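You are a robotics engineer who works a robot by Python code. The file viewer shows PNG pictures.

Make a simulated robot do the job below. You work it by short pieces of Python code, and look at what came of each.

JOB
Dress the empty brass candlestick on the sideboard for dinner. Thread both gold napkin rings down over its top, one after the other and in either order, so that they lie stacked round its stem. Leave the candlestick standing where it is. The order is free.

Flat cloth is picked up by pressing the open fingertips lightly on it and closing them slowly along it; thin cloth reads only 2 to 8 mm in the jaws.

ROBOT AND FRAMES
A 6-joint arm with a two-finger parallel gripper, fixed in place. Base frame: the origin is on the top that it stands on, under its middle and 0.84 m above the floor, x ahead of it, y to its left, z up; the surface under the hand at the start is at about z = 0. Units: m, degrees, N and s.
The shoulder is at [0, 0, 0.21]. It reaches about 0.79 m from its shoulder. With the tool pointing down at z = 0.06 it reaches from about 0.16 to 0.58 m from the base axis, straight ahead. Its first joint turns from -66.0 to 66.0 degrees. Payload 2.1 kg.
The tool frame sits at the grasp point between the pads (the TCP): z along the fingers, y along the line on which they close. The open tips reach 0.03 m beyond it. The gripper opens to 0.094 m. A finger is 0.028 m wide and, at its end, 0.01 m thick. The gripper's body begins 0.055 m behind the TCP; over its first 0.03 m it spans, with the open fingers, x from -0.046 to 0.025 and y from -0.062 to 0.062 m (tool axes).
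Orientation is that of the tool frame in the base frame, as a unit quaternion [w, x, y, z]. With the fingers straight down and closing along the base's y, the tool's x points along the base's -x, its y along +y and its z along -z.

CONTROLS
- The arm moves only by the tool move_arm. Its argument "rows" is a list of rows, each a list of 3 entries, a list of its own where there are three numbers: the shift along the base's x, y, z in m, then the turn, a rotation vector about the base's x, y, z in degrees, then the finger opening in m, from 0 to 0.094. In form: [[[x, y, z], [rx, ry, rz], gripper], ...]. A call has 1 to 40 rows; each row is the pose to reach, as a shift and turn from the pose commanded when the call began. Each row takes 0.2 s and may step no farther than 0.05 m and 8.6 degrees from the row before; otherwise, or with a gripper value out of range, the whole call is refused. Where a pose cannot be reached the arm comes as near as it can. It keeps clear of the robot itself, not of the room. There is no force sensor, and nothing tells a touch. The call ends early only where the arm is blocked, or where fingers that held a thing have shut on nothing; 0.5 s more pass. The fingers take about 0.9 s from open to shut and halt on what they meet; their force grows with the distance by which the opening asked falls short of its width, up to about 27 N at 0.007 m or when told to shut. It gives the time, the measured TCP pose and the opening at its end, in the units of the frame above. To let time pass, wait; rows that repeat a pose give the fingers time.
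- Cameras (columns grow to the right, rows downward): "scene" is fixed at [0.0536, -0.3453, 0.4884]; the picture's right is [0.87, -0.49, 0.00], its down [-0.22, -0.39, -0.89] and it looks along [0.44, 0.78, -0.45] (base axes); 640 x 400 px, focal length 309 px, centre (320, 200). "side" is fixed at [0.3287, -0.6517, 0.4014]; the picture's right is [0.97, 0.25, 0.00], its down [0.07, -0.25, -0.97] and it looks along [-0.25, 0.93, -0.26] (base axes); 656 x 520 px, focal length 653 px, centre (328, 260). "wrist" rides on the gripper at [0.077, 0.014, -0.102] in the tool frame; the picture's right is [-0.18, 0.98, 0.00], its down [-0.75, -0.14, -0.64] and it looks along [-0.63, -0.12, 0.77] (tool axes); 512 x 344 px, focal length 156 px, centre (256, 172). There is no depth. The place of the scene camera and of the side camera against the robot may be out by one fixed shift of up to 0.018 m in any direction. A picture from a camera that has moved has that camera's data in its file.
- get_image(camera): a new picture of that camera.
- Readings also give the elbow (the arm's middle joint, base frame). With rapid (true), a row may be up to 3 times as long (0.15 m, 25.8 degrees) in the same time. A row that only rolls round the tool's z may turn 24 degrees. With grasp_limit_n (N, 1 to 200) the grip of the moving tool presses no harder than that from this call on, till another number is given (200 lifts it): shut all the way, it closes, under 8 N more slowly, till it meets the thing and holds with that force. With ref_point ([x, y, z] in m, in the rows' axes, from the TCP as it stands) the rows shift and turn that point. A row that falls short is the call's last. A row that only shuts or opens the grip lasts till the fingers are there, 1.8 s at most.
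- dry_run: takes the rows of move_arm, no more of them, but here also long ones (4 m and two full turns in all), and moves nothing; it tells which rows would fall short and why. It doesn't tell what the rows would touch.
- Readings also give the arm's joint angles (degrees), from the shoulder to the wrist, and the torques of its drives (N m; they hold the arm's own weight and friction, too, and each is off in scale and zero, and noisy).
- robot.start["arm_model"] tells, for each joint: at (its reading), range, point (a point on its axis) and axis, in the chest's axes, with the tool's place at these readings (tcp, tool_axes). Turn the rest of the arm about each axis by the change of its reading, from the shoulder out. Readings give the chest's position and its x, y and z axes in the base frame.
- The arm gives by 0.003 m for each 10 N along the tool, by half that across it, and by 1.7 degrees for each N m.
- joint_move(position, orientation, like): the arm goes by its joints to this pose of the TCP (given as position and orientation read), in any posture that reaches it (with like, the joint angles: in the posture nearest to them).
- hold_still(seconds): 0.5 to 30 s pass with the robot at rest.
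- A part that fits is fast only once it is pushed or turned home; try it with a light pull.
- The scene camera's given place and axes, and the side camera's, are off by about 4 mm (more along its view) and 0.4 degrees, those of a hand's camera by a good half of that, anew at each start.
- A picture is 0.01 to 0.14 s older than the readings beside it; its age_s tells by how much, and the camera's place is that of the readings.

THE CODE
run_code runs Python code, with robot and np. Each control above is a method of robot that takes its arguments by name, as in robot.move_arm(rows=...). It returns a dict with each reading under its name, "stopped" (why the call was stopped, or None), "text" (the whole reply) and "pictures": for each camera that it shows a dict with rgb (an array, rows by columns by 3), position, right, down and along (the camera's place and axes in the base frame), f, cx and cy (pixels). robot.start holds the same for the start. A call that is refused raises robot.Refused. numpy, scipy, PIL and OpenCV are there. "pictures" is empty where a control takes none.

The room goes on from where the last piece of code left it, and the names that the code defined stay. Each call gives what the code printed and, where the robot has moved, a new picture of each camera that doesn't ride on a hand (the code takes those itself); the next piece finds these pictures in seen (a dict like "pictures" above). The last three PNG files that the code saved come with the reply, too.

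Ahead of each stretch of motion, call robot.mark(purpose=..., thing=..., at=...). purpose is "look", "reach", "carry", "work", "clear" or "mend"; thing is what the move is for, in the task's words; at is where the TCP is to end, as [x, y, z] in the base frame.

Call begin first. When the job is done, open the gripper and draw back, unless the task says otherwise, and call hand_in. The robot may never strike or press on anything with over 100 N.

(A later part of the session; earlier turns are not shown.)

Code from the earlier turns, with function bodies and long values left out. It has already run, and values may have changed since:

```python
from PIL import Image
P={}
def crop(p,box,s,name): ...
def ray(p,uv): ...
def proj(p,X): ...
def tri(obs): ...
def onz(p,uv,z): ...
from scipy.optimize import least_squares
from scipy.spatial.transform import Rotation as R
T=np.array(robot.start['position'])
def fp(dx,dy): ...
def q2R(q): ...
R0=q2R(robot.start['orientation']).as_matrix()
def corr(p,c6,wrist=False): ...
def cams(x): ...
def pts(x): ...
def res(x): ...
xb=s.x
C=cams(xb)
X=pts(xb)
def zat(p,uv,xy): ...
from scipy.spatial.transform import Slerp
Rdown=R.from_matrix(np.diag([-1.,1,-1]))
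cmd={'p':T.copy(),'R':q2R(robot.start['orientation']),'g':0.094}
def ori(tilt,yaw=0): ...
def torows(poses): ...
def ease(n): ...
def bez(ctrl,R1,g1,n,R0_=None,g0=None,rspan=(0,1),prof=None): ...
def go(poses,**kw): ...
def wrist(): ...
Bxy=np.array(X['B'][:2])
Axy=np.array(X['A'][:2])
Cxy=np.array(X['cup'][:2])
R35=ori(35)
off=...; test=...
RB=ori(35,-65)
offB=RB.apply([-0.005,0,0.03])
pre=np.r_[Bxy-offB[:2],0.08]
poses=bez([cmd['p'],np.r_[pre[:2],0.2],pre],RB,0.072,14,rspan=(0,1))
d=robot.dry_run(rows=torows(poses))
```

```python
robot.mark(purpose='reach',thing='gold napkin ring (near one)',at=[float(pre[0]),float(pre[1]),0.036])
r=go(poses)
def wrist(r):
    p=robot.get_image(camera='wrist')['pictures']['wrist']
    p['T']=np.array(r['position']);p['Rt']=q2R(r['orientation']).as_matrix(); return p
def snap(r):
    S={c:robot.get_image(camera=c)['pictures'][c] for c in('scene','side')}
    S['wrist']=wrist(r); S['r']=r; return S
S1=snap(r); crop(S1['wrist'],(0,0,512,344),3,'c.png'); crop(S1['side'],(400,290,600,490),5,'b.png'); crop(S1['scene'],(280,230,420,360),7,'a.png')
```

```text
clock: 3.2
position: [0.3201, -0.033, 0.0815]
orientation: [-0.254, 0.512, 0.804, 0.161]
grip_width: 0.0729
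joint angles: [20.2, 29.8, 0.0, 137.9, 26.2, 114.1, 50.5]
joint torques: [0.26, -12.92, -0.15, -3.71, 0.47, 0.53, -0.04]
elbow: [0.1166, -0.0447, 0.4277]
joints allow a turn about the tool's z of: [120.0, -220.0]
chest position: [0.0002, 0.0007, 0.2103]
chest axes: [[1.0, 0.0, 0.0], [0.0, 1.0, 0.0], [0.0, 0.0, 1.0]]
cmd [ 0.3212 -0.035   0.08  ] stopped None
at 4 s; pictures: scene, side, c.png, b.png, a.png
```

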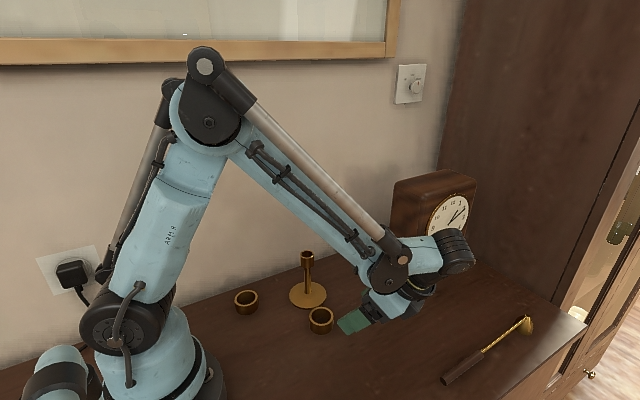

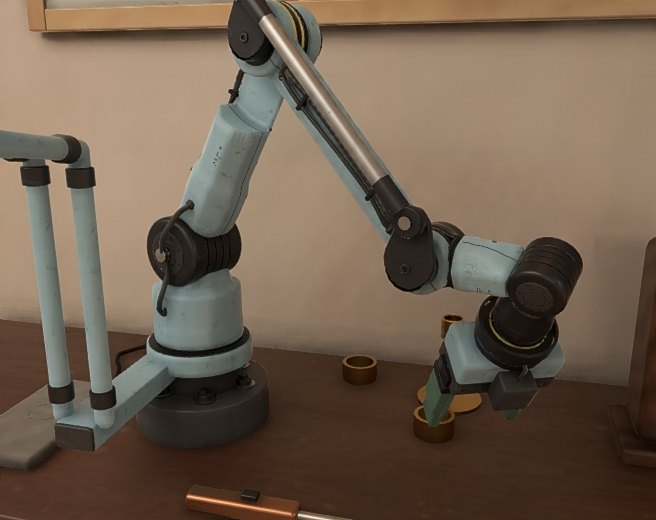

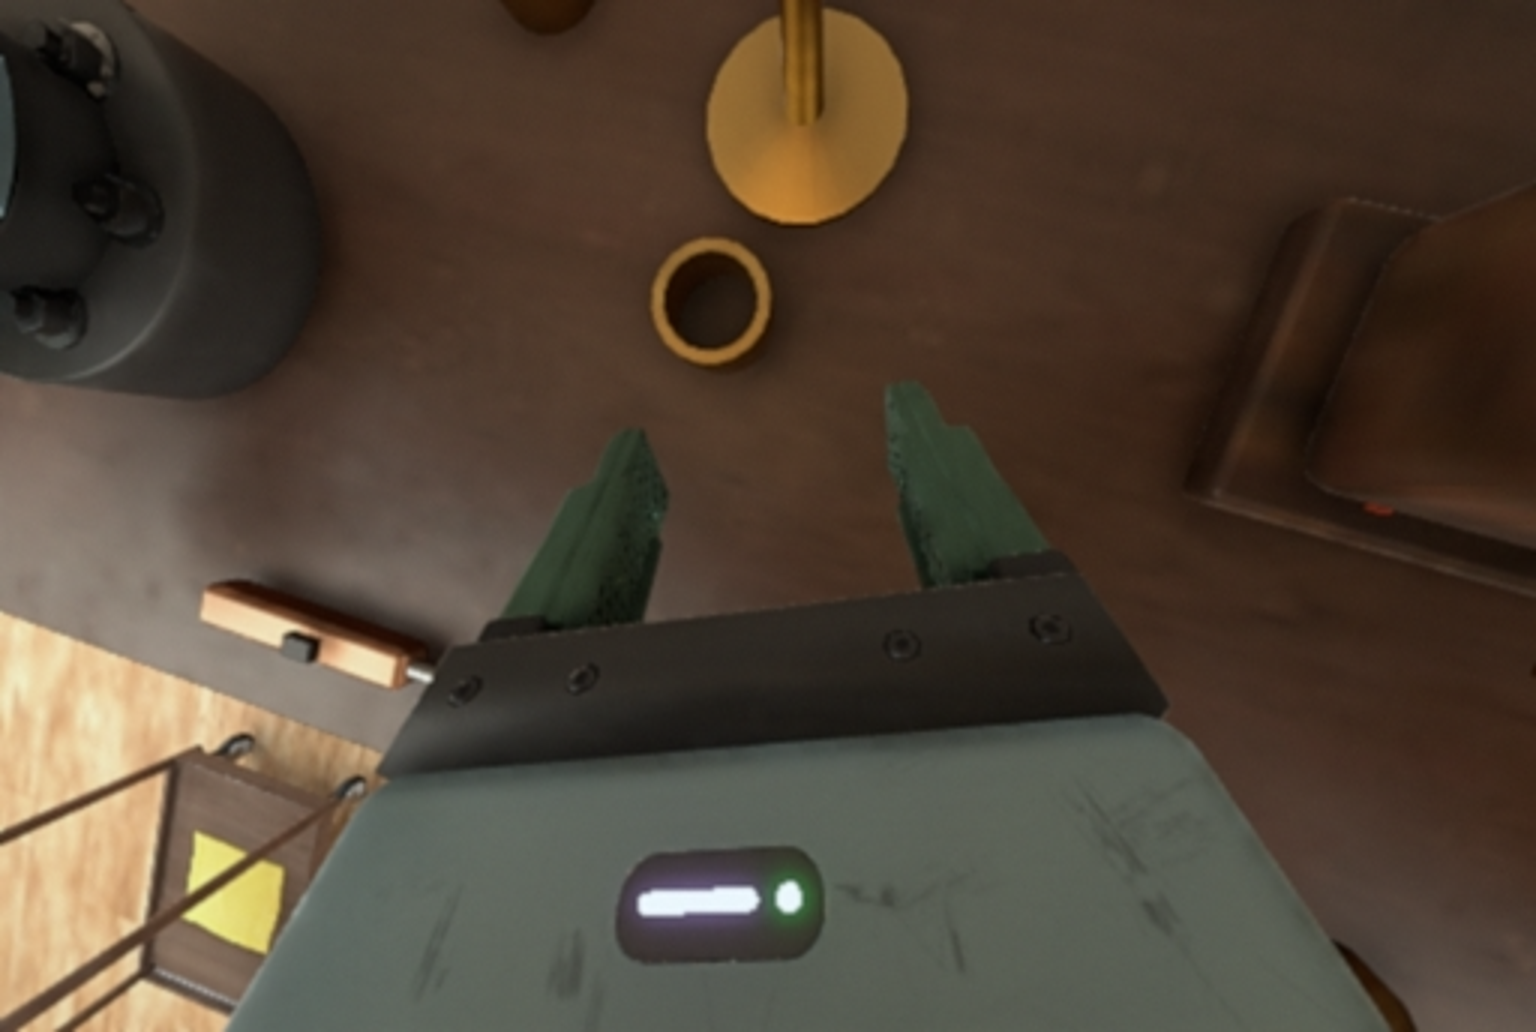

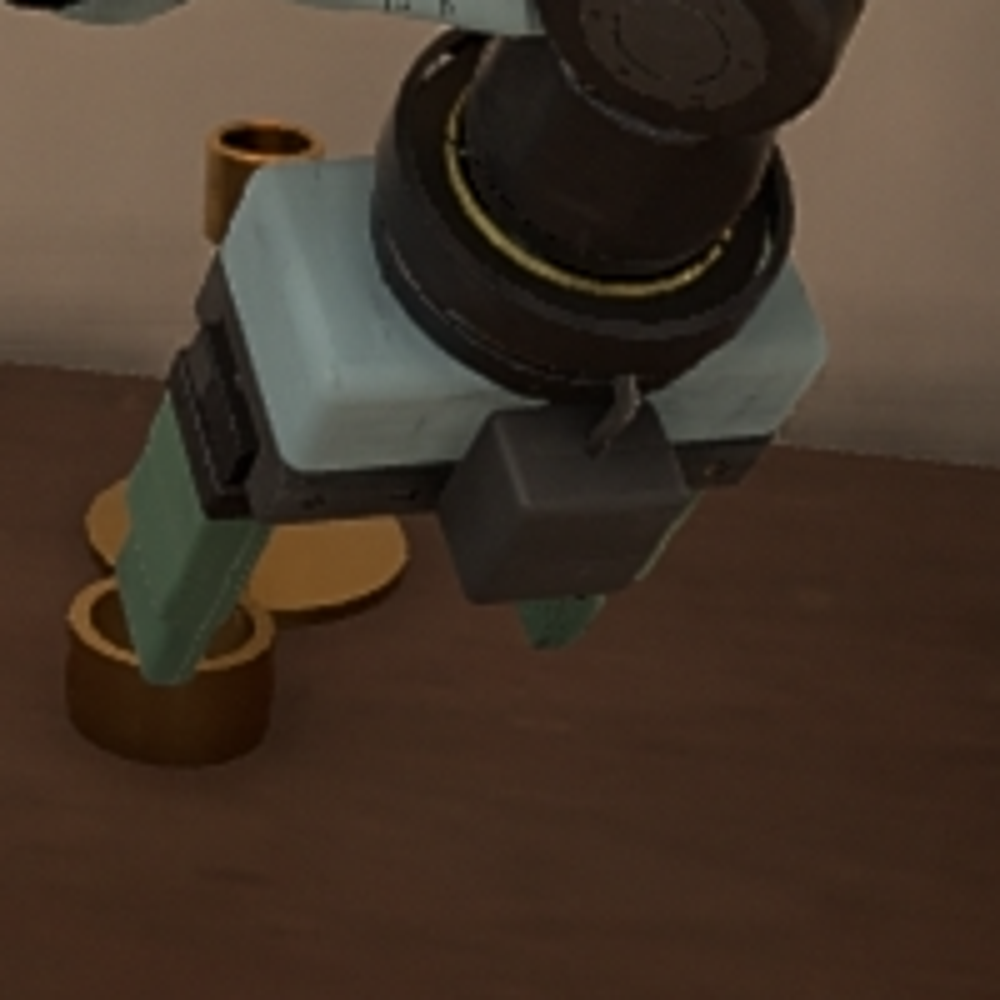

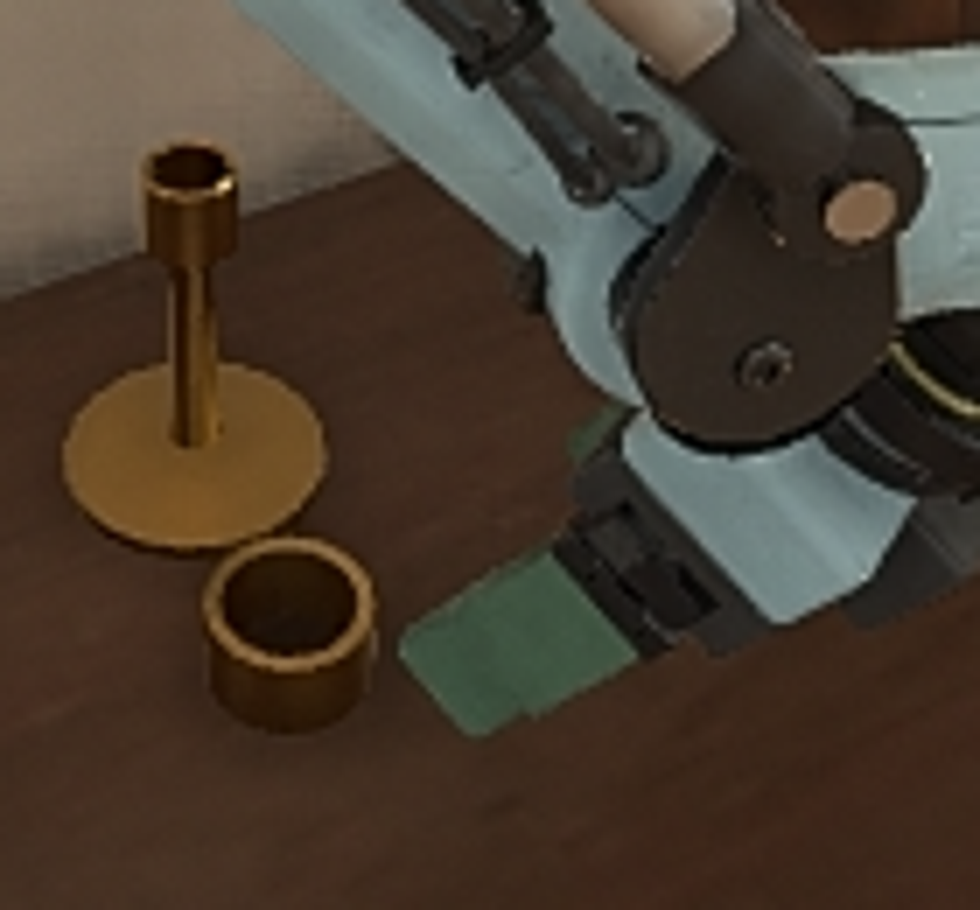

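```python
from scipy.ndimage import map_coordinates, gaussian_filter
def cc(S,x=None):
    x=xb if x is None else x
    return {c:corr(S[c],x[6*i:6*i+6],c=='wrist') for i,c in enumerate(['scene','side','wrist'])}
S1b=snap(r)
for c in('scene','side','wrist'):
    dd=gaussian_filter(S1[c]['rgb'].astype(float).mean(2)-S1b[c]['rgb'].astype(float).mean(2),1); print(c,np.abs(dd).max())
print(S1['wrist']['position'],S1b['wrist']['position'], S1['wrist']['Rt'].T@(S1['wrist']['position']-S1['wrist']['T']), R0.T@(P['wrist']['position']-T))
C1=cc(S1)
OB1=dict(wrist=(711.5/3,301/3),side=(400+171/5,290+622/5),scene=(280+290/7,230+604/7))
print(tri([(C1[c],uv) for c,uv in OB1.items()]))
for c,uv in OB1.items(): print(c,onz(C1[c],uv,0.0245))
print('base',onz(C1['wrist'],(807/3,116/3),0.004))
print('ori err',(q2R(r['orientation'])*cmd['R'].inv()).as_rotvec(degrees=True))
def circ(c,rad,n=60):
    a=np.linspace(0,2*np.pi,n,endpoint=False); return np.array(c)+rad*np.stack([np.cos(a),np.sin(a),0*a],1)
from PIL import ImageDraw
def over(p,box,s,sets,name):
    im=Image.fromarray(p['rgb']).crop(box); im=im.resize((im.width*s,im.height*s),Image.BICUBIC); d=ImageDraw.Draw(im)
    for Y in sets:
        for u,v in (proj(p,Y)-box[:2])*s: d.ellipse([u-1.3,v-1.3,u+1.3,v+1.3],fill=(0,255,255))
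    im.save(name)
B1=tri([(C1[c],uv) for c,uv in OB1.items()])[0]
def tips(S):
    g=S['r']['grip_width']/2; w=S['wrist']
    return np.array([w['T']+w['Rt']@np.array([dx,s*(g+t),0.03]) for dx in(-.014,.014) for s in(-1,1) for t in(0,.01)])
sets=[circ(B1,.0232),circ(B1,.0185),circ(np.r_[Cxy,.004],.0405),tips(S1)]
over(C1['wrist'],(170,0,340,180),6,sets,'c.png'); over(C1['side'],(400,360,540,460),8,sets,'b.png')
```

```text
scene 1.4613812940114332
side 1.7159449056548066
wrist 12.111009086052725
[ 0.3326 -0.0246  0.2077] [ 0.3326 -0.0246  0.2077] [ 0.0743  0.0147 -0.102 ] [ 0.0764  0.0149 -0.1025]
(array([0.2721, 0.0294, 0.0217]), [np.float64(0.000632702940412861), np.float64(0.0008053031758302483), np.float64(0.000831530340896398)])
wrist [0.2728 0.028  0.0245]
side [0.2734 0.0239 0.0245]
scene [0.2703 0.0278 0.0245]
base [0.2847 0.1116 0.004 ]
ori err [-0.0106  0.0715  0.0426]
at 4 s; pictures: c.png, b.png
```

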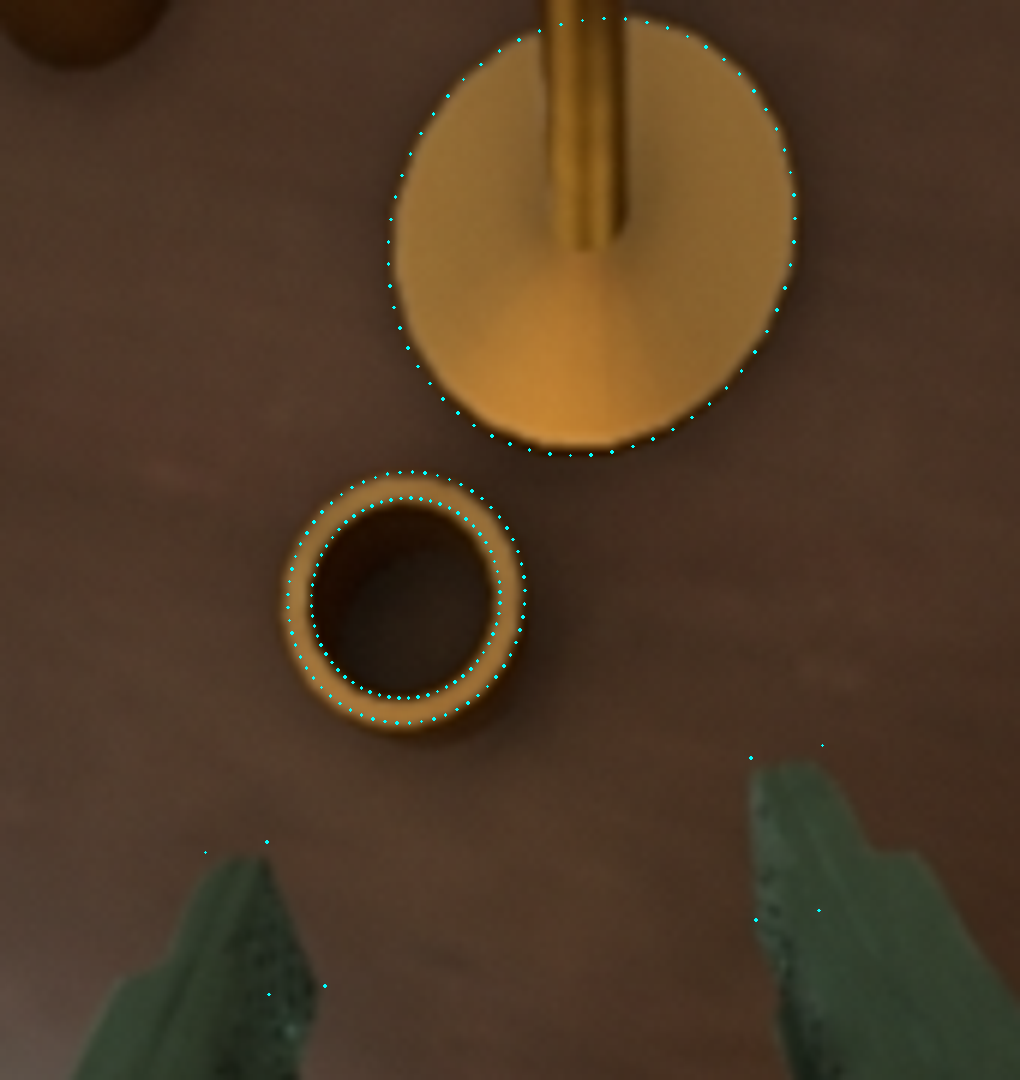

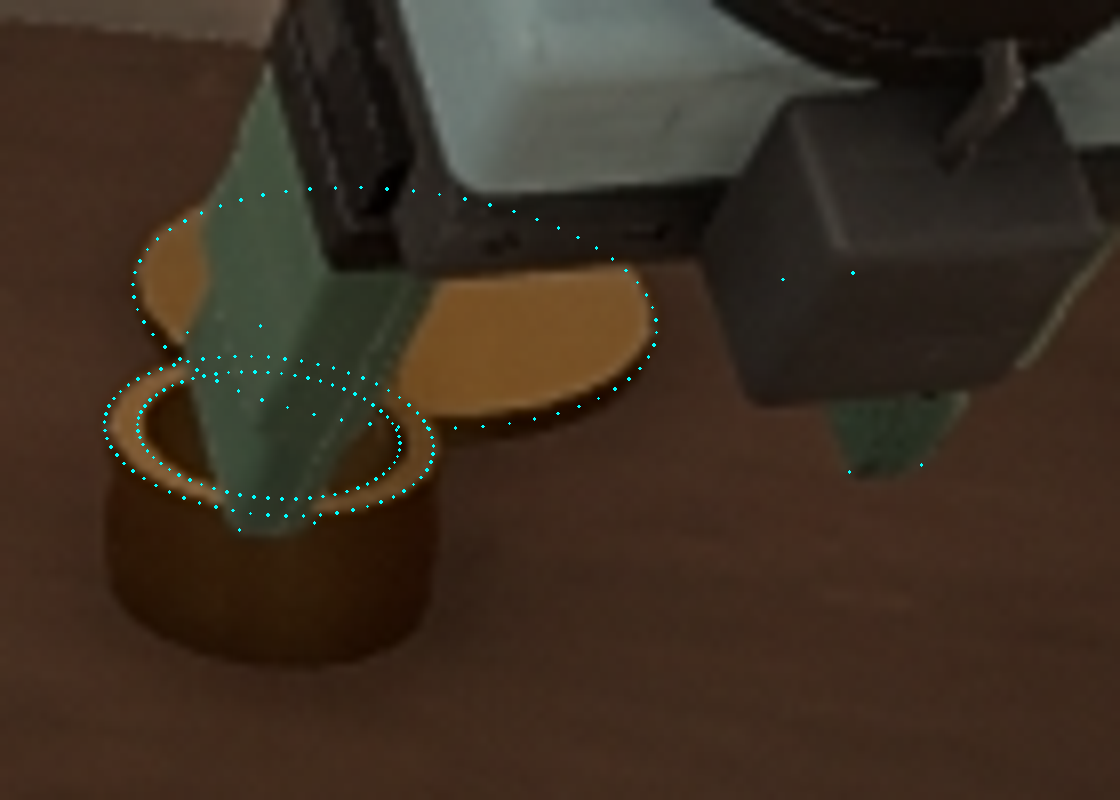

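```python
def camR(p): return np.stack([p['right'],p['down'],p['along']],1)
Rc_t=R0.T@camR(P['wrist']); tc_t=R0.T@(P['wrist']['position']-T)
def fixw(p):
    p['Rt']=R.from_matrix(camR(p)@Rc_t.T).as_matrix(); p['T']=p['position']-p['Rt']@tc_t; return p
def wrist(r): return fixw(robot.get_image(camera='wrist')['pictures']['wrist'])
fixw(S1['wrist']);fixw(S1b['wrist']);print(S1b['wrist']['T'],cmd['p'],(R.from_matrix(S1b['wrist']['Rt'])*cmd['R'].inv()).as_rotvec(degrees=True))
Bxy=np.array([0.2725,0.0284])
gp=np.r_[Bxy-offB[:2],0.0365]
poses=bez([cmd['p'],np.r_[gp[:2],0.078],np.r_[gp[:2],0.07],gp],RB,0.072,8)
for p,_,_ in poses: print(p, RB.inv().apply(np.r_[Bxy,.024]-p))
d=robot.dry_run(rows=torows(poses)); print(d['text'])
assert 'would fall short' not in d
robot.mark(purpose='reach',thing='gold napkin ring (near one)',at=list(map(float,gp)))
r=go(poses)
S2=snap(r); C2=cc(S2)
sets=[circ(np.r_[Bxy,.0235],.0232),circ(np.r_[Bxy,.0235],.0185),circ(np.r_[Cxy,.004],.0405),tips(S2)]
print(S2['wrist']['T'])
over(C2['wrist'],(160,0,350,210),5,sets,'c.png'); over(C2['side'],(380,360,520,470),8,sets,'b.png'); over(C2['scene'],(280,270,380,360),10,sets,'a.png')
```

```text
[ 0.3205 -0.0345  0.0799] [ 0.3212 -0.035   0.08  ] [-0.0863  0.0966  0.137 ]
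[ 0.316  -0.0288  0.0797] [ 0.0255 -0.0152  0.0859]
[ 0.3086 -0.02    0.0791] [ 0.0168 -0.0123  0.0791]
[ 0.2999 -0.0095  0.0779] [ 0.0067 -0.0088  0.0705]
[0.2905 0.0016 0.0751] [-0.0032 -0.005   0.0602]
[0.2822 0.0116 0.0683] [-0.0096 -0.0017  0.0474]
[0.2786 0.0159 0.056 ] [-0.0069 -0.0002  0.0342]
[0.2781 0.0165 0.0446] [-0.001  -0.      0.0244]
[0.278  0.0165 0.0365] [0.0036 0.     0.0178]
every row is in reach
clock: 5.5
position: [0.2762, 0.0185, 0.0364]
orientation: [-0.253, 0.512, 0.805, 0.161]
grip_width: 0.0729
joint angles: [14.3, 31.5, 0.0, 155.1, 28.3, 111.4, 56.0]
joint torques: [-0.55, -11.68, 0.02, -2.59, 0.42, 0.33, -0.07]
elbow: [0.1292, -0.033, 0.4261]
joints allow a turn about the tool's z of: [110.0, -220.0]
chest position: [0.0002, 0.0007, 0.2103]
chest axes: [[1.0, 0.0, 0.0], [0.0, 1.0, 0.0], [0.0, 0.0, 1.0]]
cmd [0.278  0.0165 0.0365] stopped None
[0.2782 0.0175 0.0357]
at 6 s; pictures: scene, side, c.png, b.png, a.png
```

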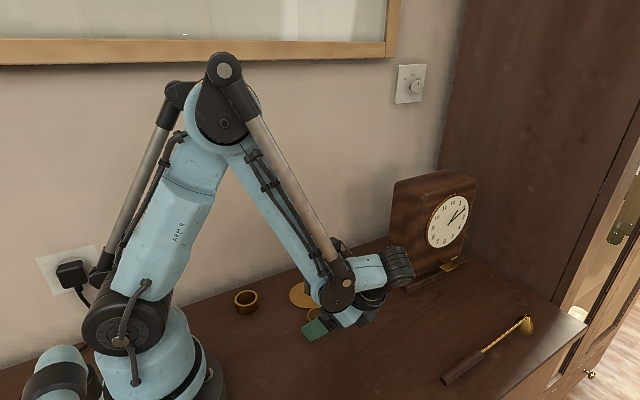

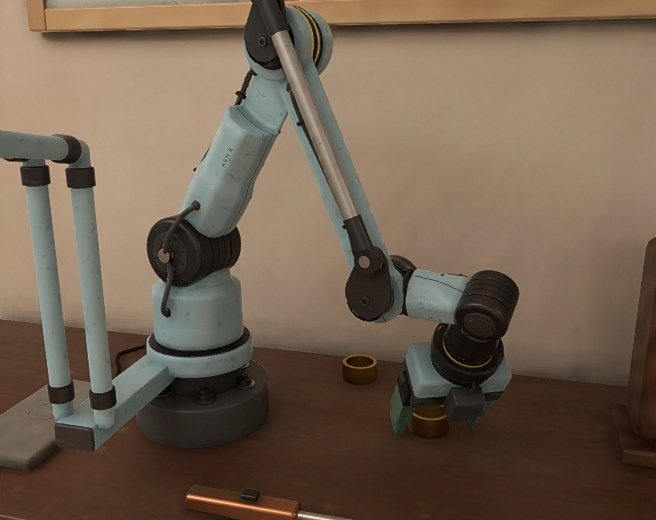

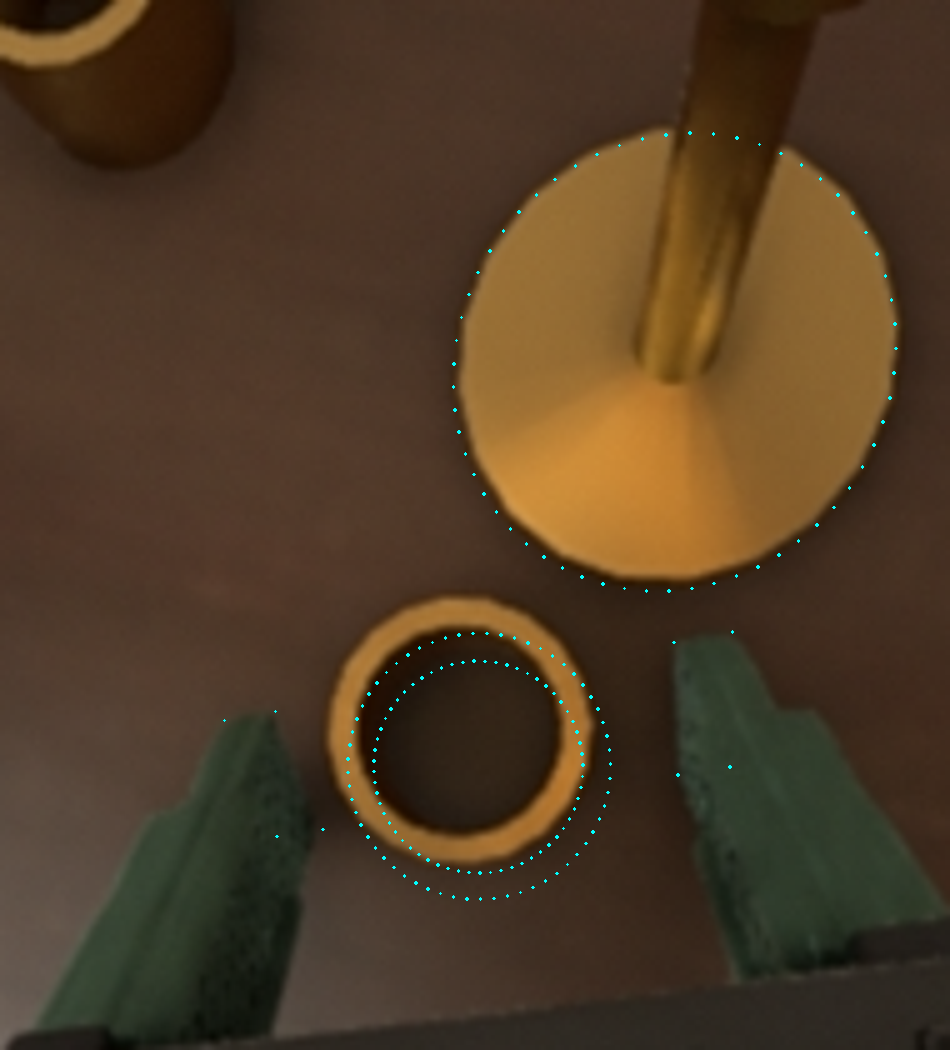

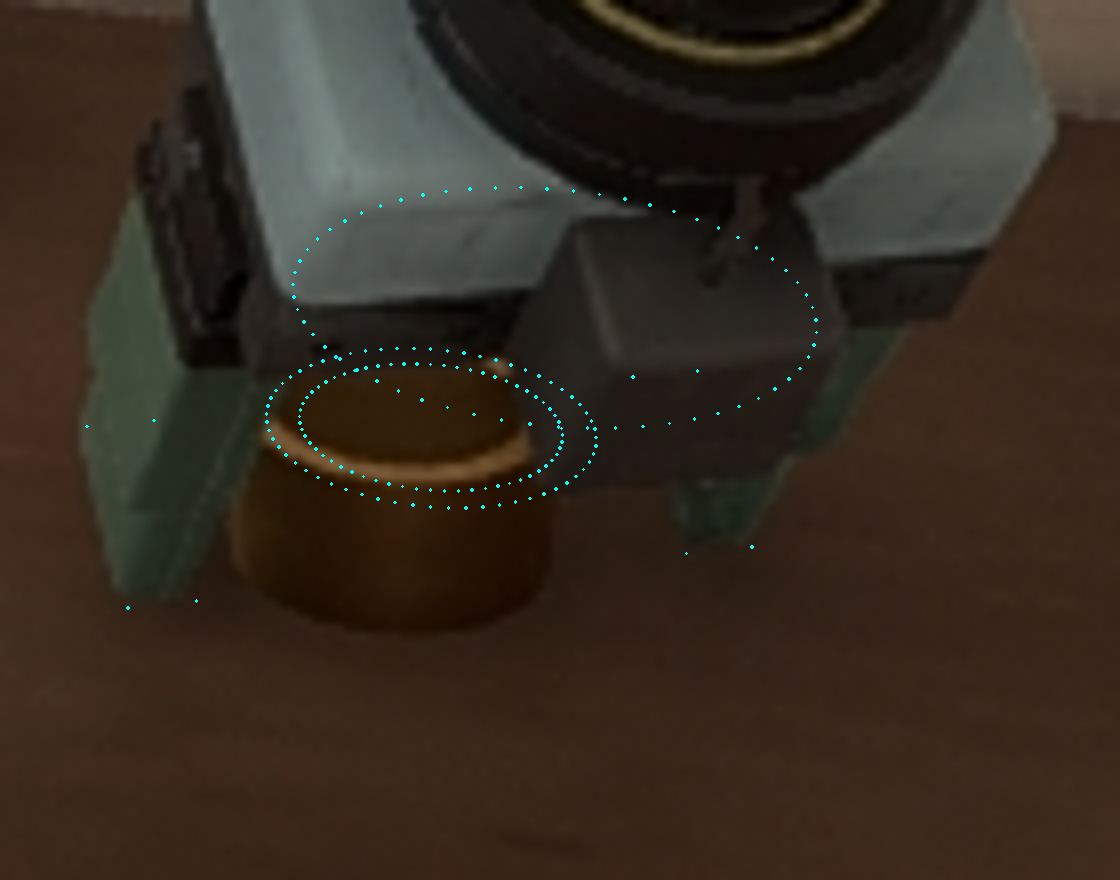

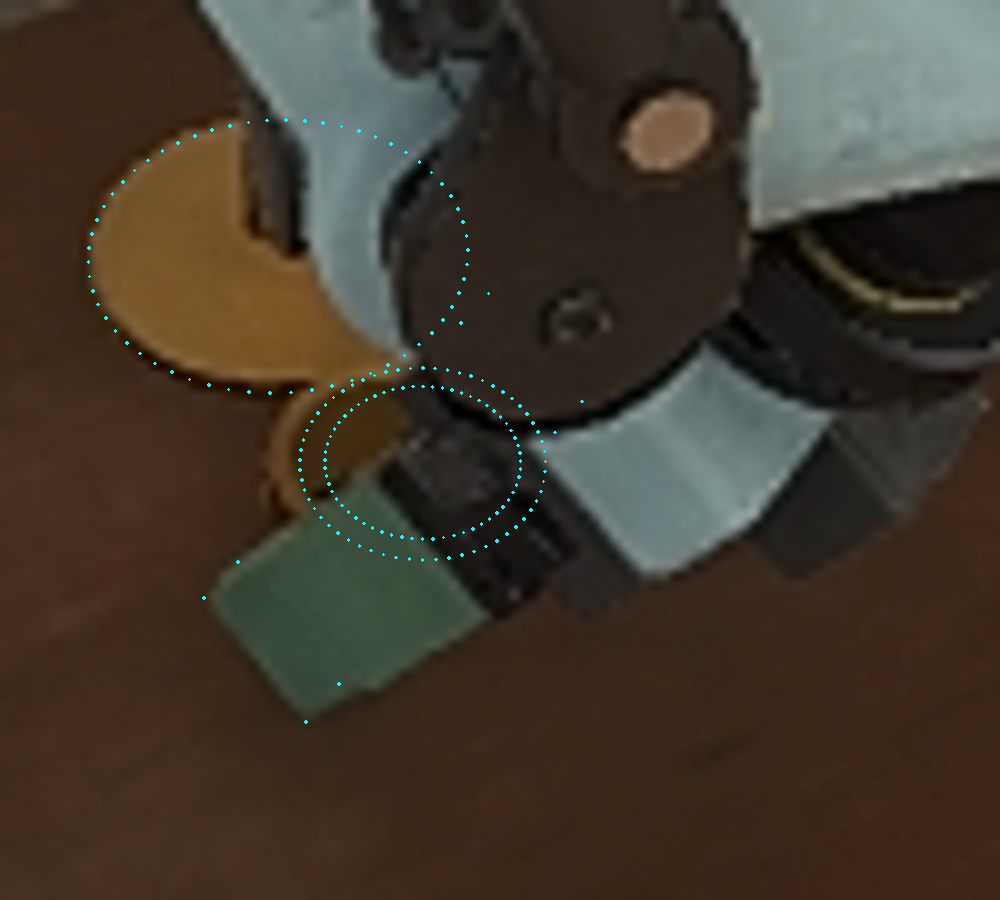

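```python
import time
def edges(p,c,rad,sign,n=72,w=2.5,mask=None,minc=8):
    # subpixel edge points along the image normal of a projected horizontal circle; sign=+1: brighter outward
    I=p['rgb'].astype(float); I=0.6*I[...,0]+0.4*I[...,1]
    U=proj(p,circ(c,rad,n)); tg=np.roll(U,-1,0)-np.roll(U,1,0); N=np.stack([tg[:,1],-tg[:,0]],1); N/=np.linalg.norm(N,axis=1)[:,None]
    if ((U-U.mean(0))*N).sum()<0: N=-N
    t=np.arange(-w,w+.01,.1); out=[]
    for u,nn in zip(U,N):
        q=u+t[:,None]*nn
        if q.min()<1.5 or q[:,0].max()>I.shape[1]-2 or q[:,1].max()>I.shape[0]-2: continue
        v=map_coordinates(I,[q[:,1]-.5,q[:,0]-.5],order=3); g=sign*np.gradient(v,t); k=g.argmax()
        if 2<k<len(t)-3 and g[k]>minc and (mask is None or mask(q[k])): out.append(q[k])
    return np.array(out)
def backp(p,U,z):
    d=p['along']+np.outer((U[:,0]-p['cx'])/p['f'],p['right'])+np.outer((U[:,1]-p['cy'])/p['f'],p['down'])
    return p['position']+d*((z-p['position'][2])/d[:,2])[:,None]
def fitc(p,c,rad,sign,w=2.5,**kw):
    c=np.array(c,float)
    for it in range(3):
        U=edges(p,c,rad,sign,w=w if it==0 else min(w,1.8),**kw); Y=backp(p,U,c[2])[:,:2]
        s=least_squares(lambda x:np.linalg.norm(Y-x[:2],axis=1)-x[2],np.r_[c[:2],rad],loss='cauchy',f_scale=.0003)
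        c[:2]=s.x[:2];rad=s.x[2]
    return c,rad,len(U),np.median(np.abs(s.fun)),U
for i in range(3):
    w=wrist(r); cw=corr(w,xb[12:18],True)
    c0=onz(cw,(160+461/5,730/5),.0235)
    print(w['T'],fitc(cw,c0,.0232,-1)[:4],fitc(cw,c0,.018,1)[:4]); time.sleep(.4)
S2=snap(r);C2=cc(S2);C1=cc(S1b)
for nm,cw in(('0',C['wrist']),('1',C1['wrist']),('2',C2['wrist'])):
    print(nm,fitc(cw,np.r_[Cxy,.0045],.040,-1)[:4])
print(robot.get_image(camera='wrist')['text'])
```

```text
[0.2782 0.0175 0.0357] (array([0.2675, 0.0334, 0.0235]), np.float64(0.022958350627238465), 72, np.float64(9.185959215707307e-05)) (array([0.2675, 0.0335, 0.0235]), np.float64(0.01825417634505925), 72, np.float64(8.004438620805993e-05))
[0.2782 0.0175 0.0357] (array([0.2675, 0.0334, 0.0235]), np.float64(0.02296114947476969), 72, np.float64(8.994280431203275e-05)) (array([0.2675, 0.0335, 0.0235]), np.float64(0.018243675172628322), 72, np.float64(7.956981982896842e-05))
[0.2782 0.0175 0.0357] (array([0.2675, 0.0334, 0.0235]), np.float64(0.02296548478619088), 72, np.float64(8.922823706802342e-05)) (array([0.2675, 0.0335, 0.0235]), np.float64(0.01825416501455338), 72, np.float64(7.524760885455409e-05))
0 (array([0.2845, 0.1094, 0.0045]), np.float64(0.039969874640839266), 72, np.float64(0.0001979385720595056))
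1 (array([0.2842, 0.1103, 0.0045]), np.float64(0.03971417858687212), 67, np.float64(0.00012457324272350384))
2 (array([0.2841, 0.1109, 0.0045]), np.float64(0.03965706064813204), 66, np.float64(0.00010577385366935393))
taken
at 6 s; pictures: none, as the robot has not moved
```

```python
Bxy=np.array([0.2675,0.0334])
gp=np.r_[Bxy-offB[:2]+np.array([0,-0.0005]),0.0365]
robot.mark(purpose='reach',thing='gold napkin ring (near one)',at=list(map(float,gp)))
r=go([((cmd['p']+gp)/2,RB,0.066),(gp,RB,0.06)])
S3=snap(r);C3=cc(S3)
f=fitc(C3['wrist'],np.r_[Bxy,.0235],.023,-1,w=4);print(S3['wrist']['T'],f[:4])
if np.linalg.norm(f[0][:2]-Bxy)<0.0015 and f[2]>50:
    r=go([(gp,RB,0.0)],grasp_limit_n=20)
S4=snap(r);C4=cc(S4)
sets=[circ(np.r_[Bxy,.0235],.023),circ(np.r_[Bxy,.0235],.0182),circ(np.r_[Cxy,.004],.04),tips(S4)]
over(C4['wrist'],(160,0,350,210),5,sets,'c.png'); over(C4['side'],(380,360,520,470),8,sets,'b.png')
```

```text
clock: 6.4
position: [0.2726, 0.0224, 0.0371]
orientation: [-0.253, 0.512, 0.805, 0.161]
grip_width: 0.0599
joint angles: [13.9, 30.6, 0.0, 155.7, 28.4, 111.1, 56.4]
joint torques: [0.16, -11.12, -0.05, -2.62, 0.47, 0.39, -0.09]
elbow: [0.1237, -0.0332, 0.4235]
joints allow a turn about the tool's z of: [110.0, -220.0]
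chest position: [0.0002, 0.0007, 0.2103]
chest axes: [[1.0, 0.0, 0.0], [0.0, 1.0, 0.0], [0.0, 0.0, 1.0]]
cmd [0.273  0.021  0.0365] stopped None
[0.2731 0.0217 0.0356] (array([0.2675, 0.0336, 0.0235]), np.float64(0.022900031231618732), 72, np.float64(8.902351399667045e-05))
clock: 8.1
position: [0.2727, 0.0224, 0.0371]
orientation: [-0.253, 0.512, 0.805, 0.161]
grip_width: 0.0401
joint angles: [13.9, 30.6, 0.0, 155.7, 28.4, 111.1, 56.4]
joint torques: [-0.18, -11.39, -0.06, -2.53, 0.42, 0.37, -0.09]
elbow: [0.1236, -0.0303, 0.4246]
joints allow a turn about the tool's z of: [110.0, -220.0]
chest position: [0.0002, 0.0007, 0.2103]
chest axes: [[1.0, 0.0, 0.0], [0.0, 1.0, 0.0], [0.0, 0.0, 1.0]]
cmd [0.273  0.021  0.0365] stopped None
at 8 s; pictures: scene, side, c.png, b.png
```

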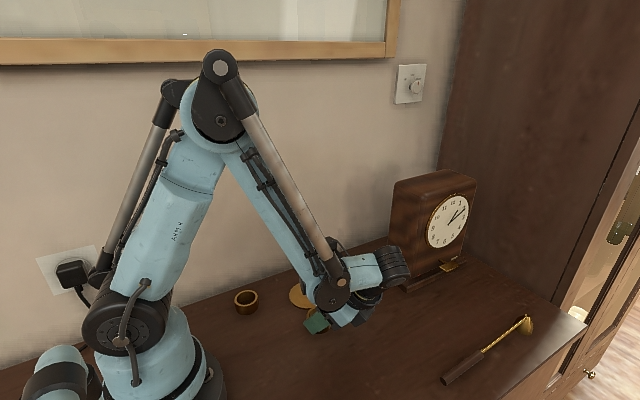

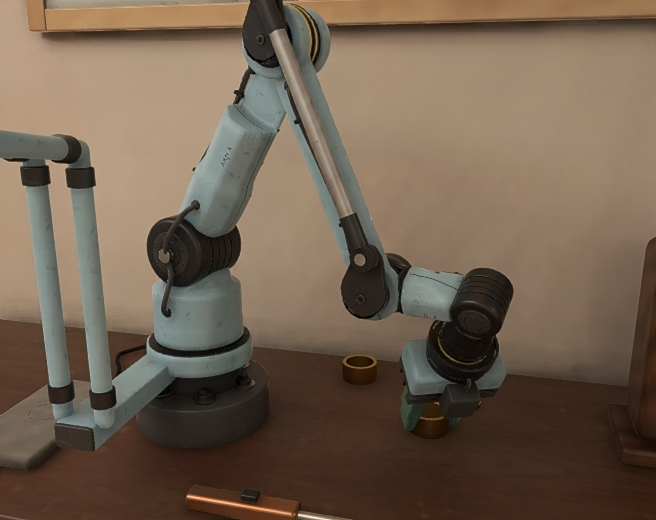

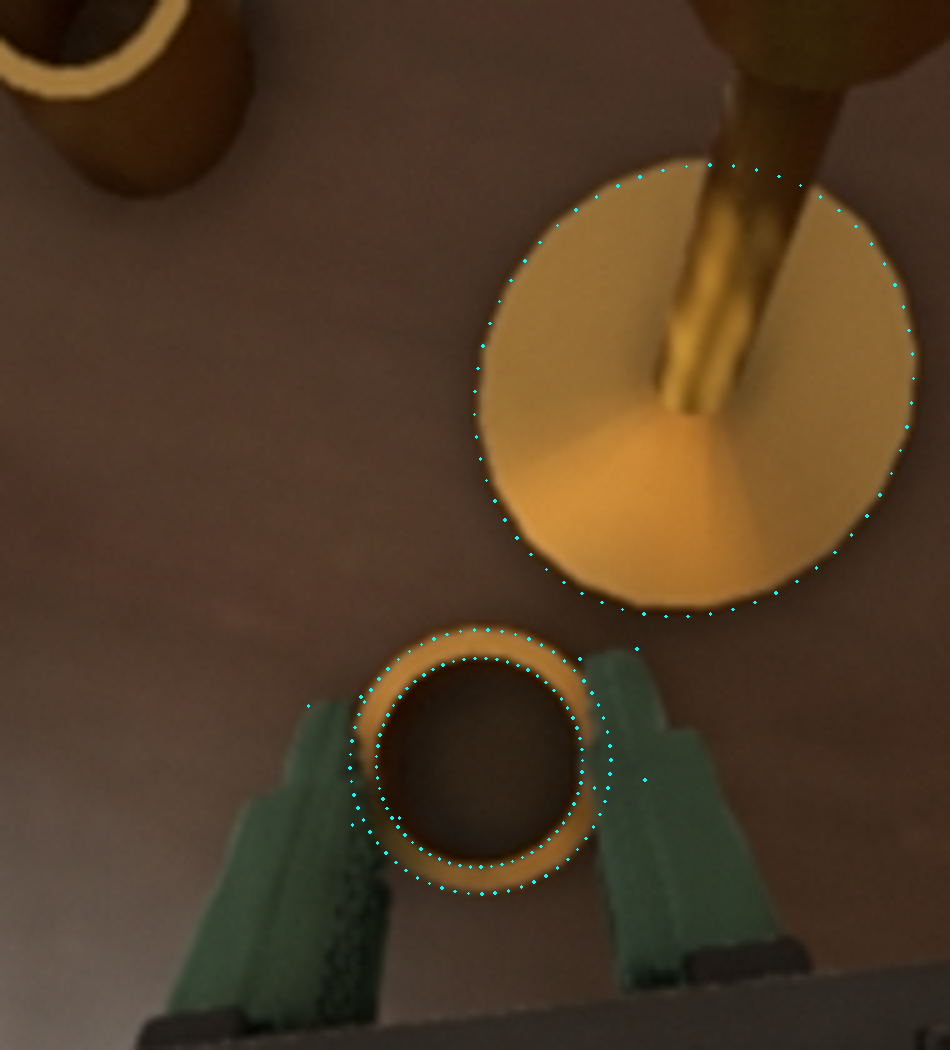

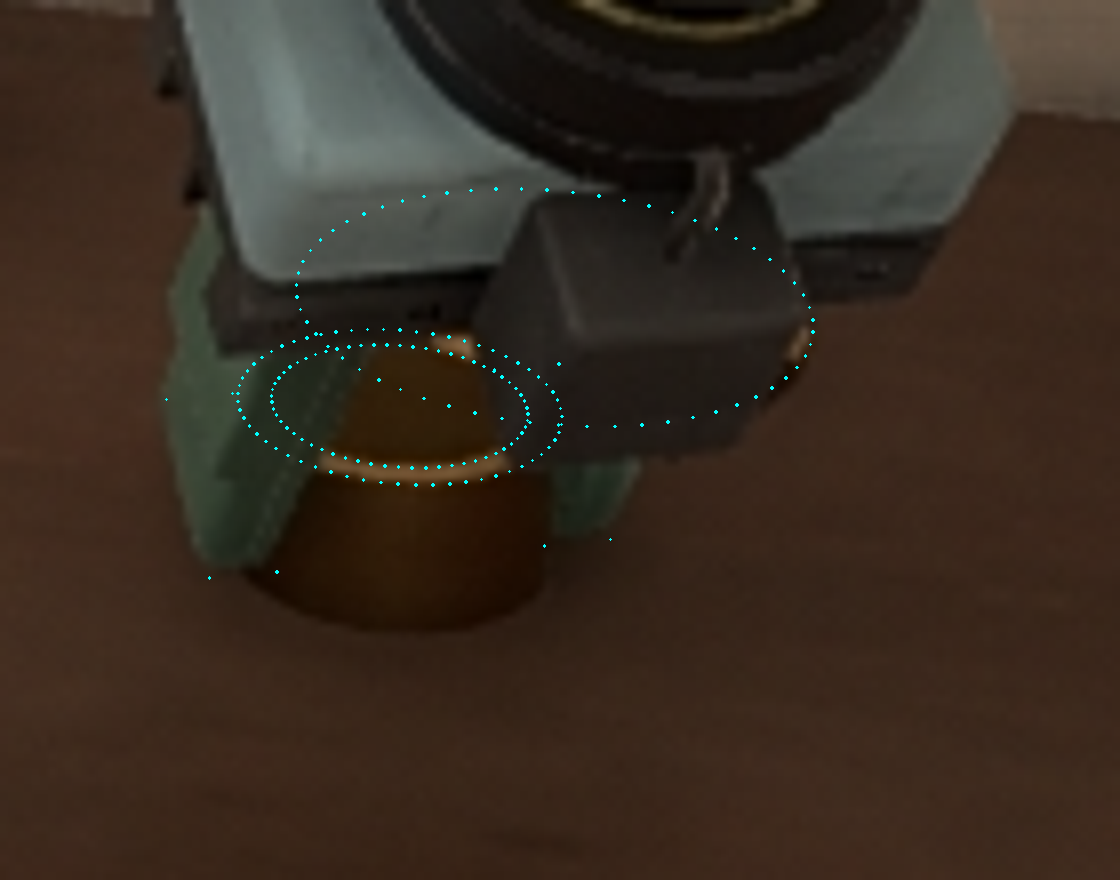

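```python
f=fitc(C4['wrist'],np.r_[Bxy,.0235],.0182,1);print(f[:4])
fb=fitc(C4['wrist'],np.r_[Cxy,.0045],.040,-1);print(fb[:4])
ringB_t=S4['wrist']['Rt'].T@(f[0]-S4['wrist']['T']); print('ring top centre in tool',ringB_t)
Cxy=fb[0][:2].copy()
dxy=Cxy-f[0][:2]
hov=gp+np.r_[dxy,0.124]
poses=bez([gp,gp+[0,0,.12],gp+[0,0,.165],hov+np.r_[-dxy*.2,.02],hov],RB,0.0,13)
for p,_,_ in poses: print(p,'ring bottom',round(p[2]-gp[2],4),'gap',round(np.linalg.norm(p[:2]-hov[:2])-.0235-.0143,4))
d=robot.dry_run(rows=torows(poses)); print(d['text'])
assert 'would fall short' not in d
assert all((p[2]-gp[2]>.12) or np.linalg.norm(p[:2]-hov[:2])>.052 for p,_,_ in poses)
robot.mark(purpose='carry',thing='gold napkin ring (near one), onto the candlestick',at=list(map(float,gp+np.r_[dxy,0.01])))
r=go(poses)
S5=snap(r);C5=cc(S5)
w=S5['wrist'];rc=w['T']+w['Rt']@ringB_t;print(w['T'],rc)
sets=[circ(rc,.023),circ(rc,.0182),circ(np.r_[Cxy,.110],.0143),circ(np.r_[Cxy,.004],.04)]
over(C5['wrist'],(200,100,312,205),9,sets,'c.png'); over(C5['side'],(400,240,520,360),8,sets,'b.png'); over(C5['scene'],(270,205,360,315),9,sets,'a.png')
```

```text
(array([0.2673, 0.0337, 0.0235]), np.float64(0.01819718315384722), 72, np.float64(8.580427097130625e-05))
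(array([0.284 , 0.1107, 0.0045]), np.float64(0.039501200812825876), 67, np.float64(9.730723781588985e-05))
ring top centre in tool [ 0.004  -0.0002  0.0176]
[0.273  0.021  0.0461] ring bottom 0.0096 gap 0.041
[0.273  0.021  0.0588] ring bottom 0.0223 gap 0.041
[0.2731 0.0212 0.074 ] ring bottom 0.0375 gap 0.0408
[0.2731 0.0215 0.0912] ring bottom 0.0547 gap 0.0405
[0.2733 0.0223 0.1097] ring bottom 0.0732 gap 0.0396
[0.2737 0.0242 0.129 ] ring bottom 0.0925 gap 0.0377
[0.2745 0.028  0.1483] ring bottom 0.1118 gap 0.0339
[0.2762 0.0357 0.1659] ring bottom 0.1294 gap 0.0259
[0.2793 0.0498 0.1771] ring bottom 0.1406 gap 0.0115
[0.2829 0.0664 0.178 ] ring bottom 0.1415 gap -0.0054
[0.2859 0.0805 0.1735] ring bottom 0.137 gap -0.0199
[0.2882 0.0912 0.1671] ring bottom 0.1306 gap -0.0308
[0.2897 0.098  0.1605] ring bottom 0.124 gap -0.0378
every row is in reach
clock: 11.1
position: [0.2893, 0.1001, 0.1605]
orientation: [-0.253, 0.512, 0.805, 0.161]
grip_width: 0.0401
joint angles: [0.4, 6.4, 0.0, 123.2, 32.2, 104.3, 68.7]
joint torques: [-0.33, -9.99, 0.03, -4.58, 0.56, 0.17, -0.07]
elbow: [0.0274, 0.0002, 0.4564]
joints allow a turn about the tool's z of: [100.0, -240.0]
chest position: [0.0002, 0.0007, 0.2103]
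chest axes: [[1.0, 0.0, 0.0], [0.0, 1.0, 0.0], [0.0, 0.0, 1.0]]
cmd [0.2897 0.098  0.1605] stopped None
[0.2898 0.0983 0.1593] [0.2839 0.1103 0.1472]
at 11 s; pictures: scene, side, c.png, b.png, a.png
```

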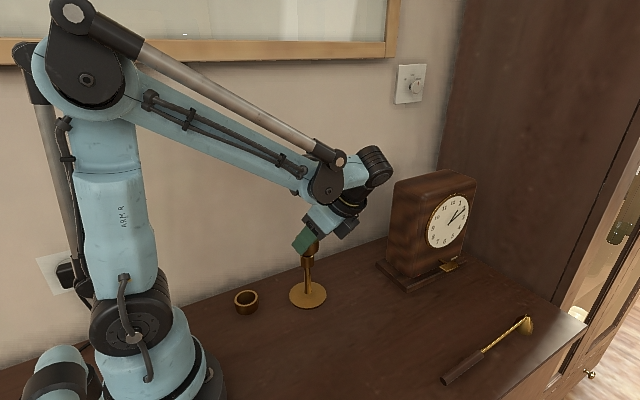

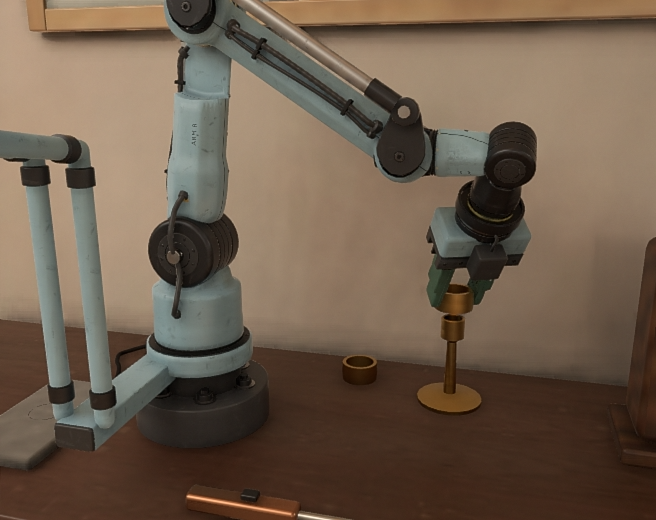

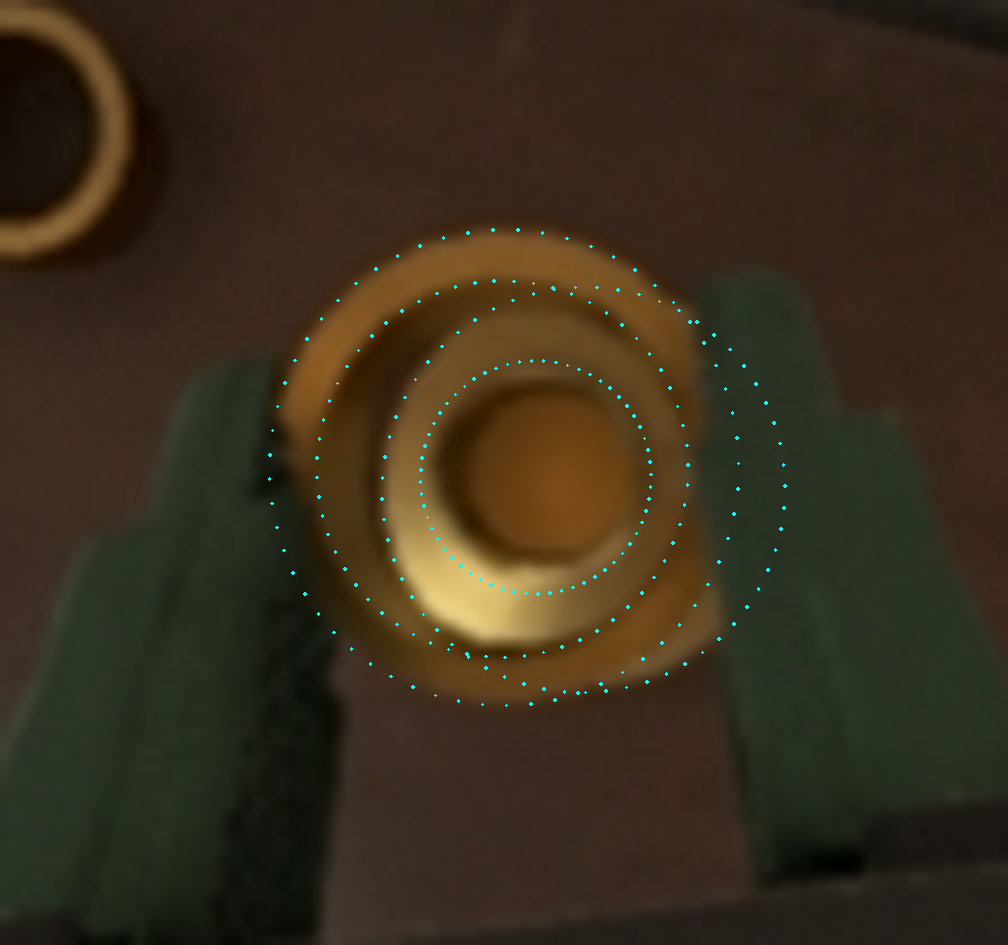

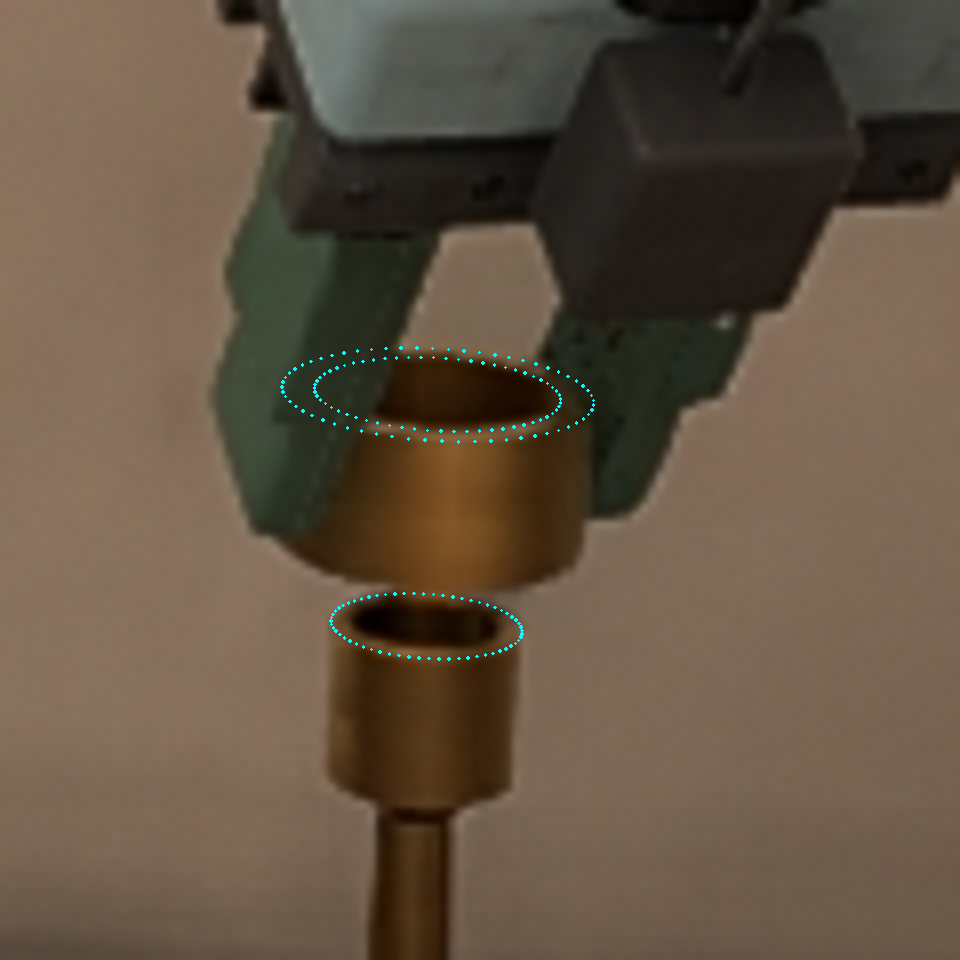

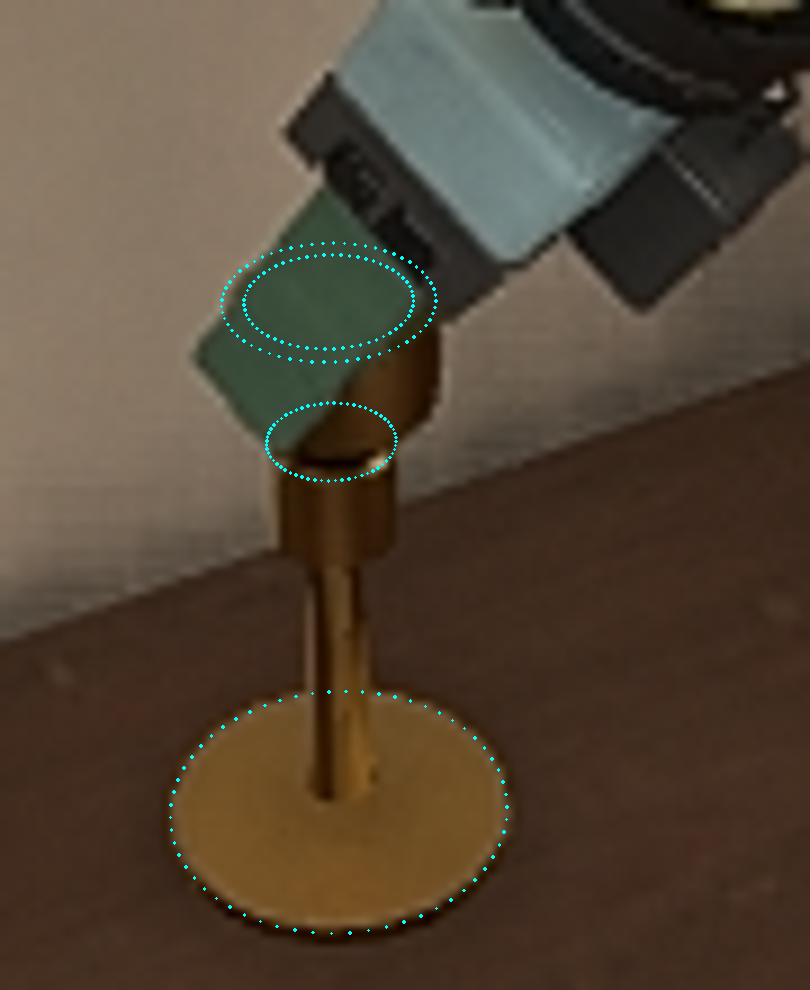

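```python
print(onz(C5['wrist'],(200+535/9,100+475/9),.110))
pl=np.r_[hov[0],hov[1]+0.0003,gp[2]+0.0108]
poses=bez([cmd['p'],pl],RB,0.0,14)
d=robot.dry_run(rows=torows(poses)); print(d['text']); assert 'would fall short' not in d
robot.mark(purpose='carry',thing='gold napkin ring (near one), down over the candlestick',at=list(map(float,pl)))
r=go(poses)
S6=snap(r);C6=cc(S6)
w=S6['wrist'];rc=w['T']+w['Rt']@ringB_t;print(w['T'],rc)
sets=[circ(rc,.023),circ(rc,.0182),circ(np.r_[Cxy,.110],.0143),circ(np.r_[Cxy,.004],.04)]
over(C6['wrist'],(180,80,350,225),6,sets,'c.png'); over(C6['side'],(400,310,520,430),8,sets,'b.png'); over(C6['scene'],(270,225,360,325),9,sets,'a.png')
```

```text
[0.2839 0.1111 0.11  ]
every row is in reach
clock: 14.3
position: [0.2881, 0.1, 0.048]
orientation: [-0.253, 0.512, 0.805, 0.161]
grip_width: 0.0401
joint angles: [0.3, 28.6, 0.0, 152.0, 32.2, 104.2, 68.7]
joint torques: [-0.44, -11.08, -0.12, -2.82, 0.5, 0.2, -0.07]
elbow: [0.1221, 0.0019, 0.4306]
joints allow a turn about the tool's z of: [100.0, -240.0]
chest position: [0.0002, 0.0007, 0.2103]
chest axes: [[1.0, 0.0, 0.0], [0.0, 1.0, 0.0], [0.0, 0.0, 1.0]]
cmd [0.2897 0.0983 0.0473] stopped None
[0.2892 0.0998 0.0472] [0.2833 0.1118 0.0351]
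at 14 s; pictures: scene, side, c.png, b.png, a.png
```

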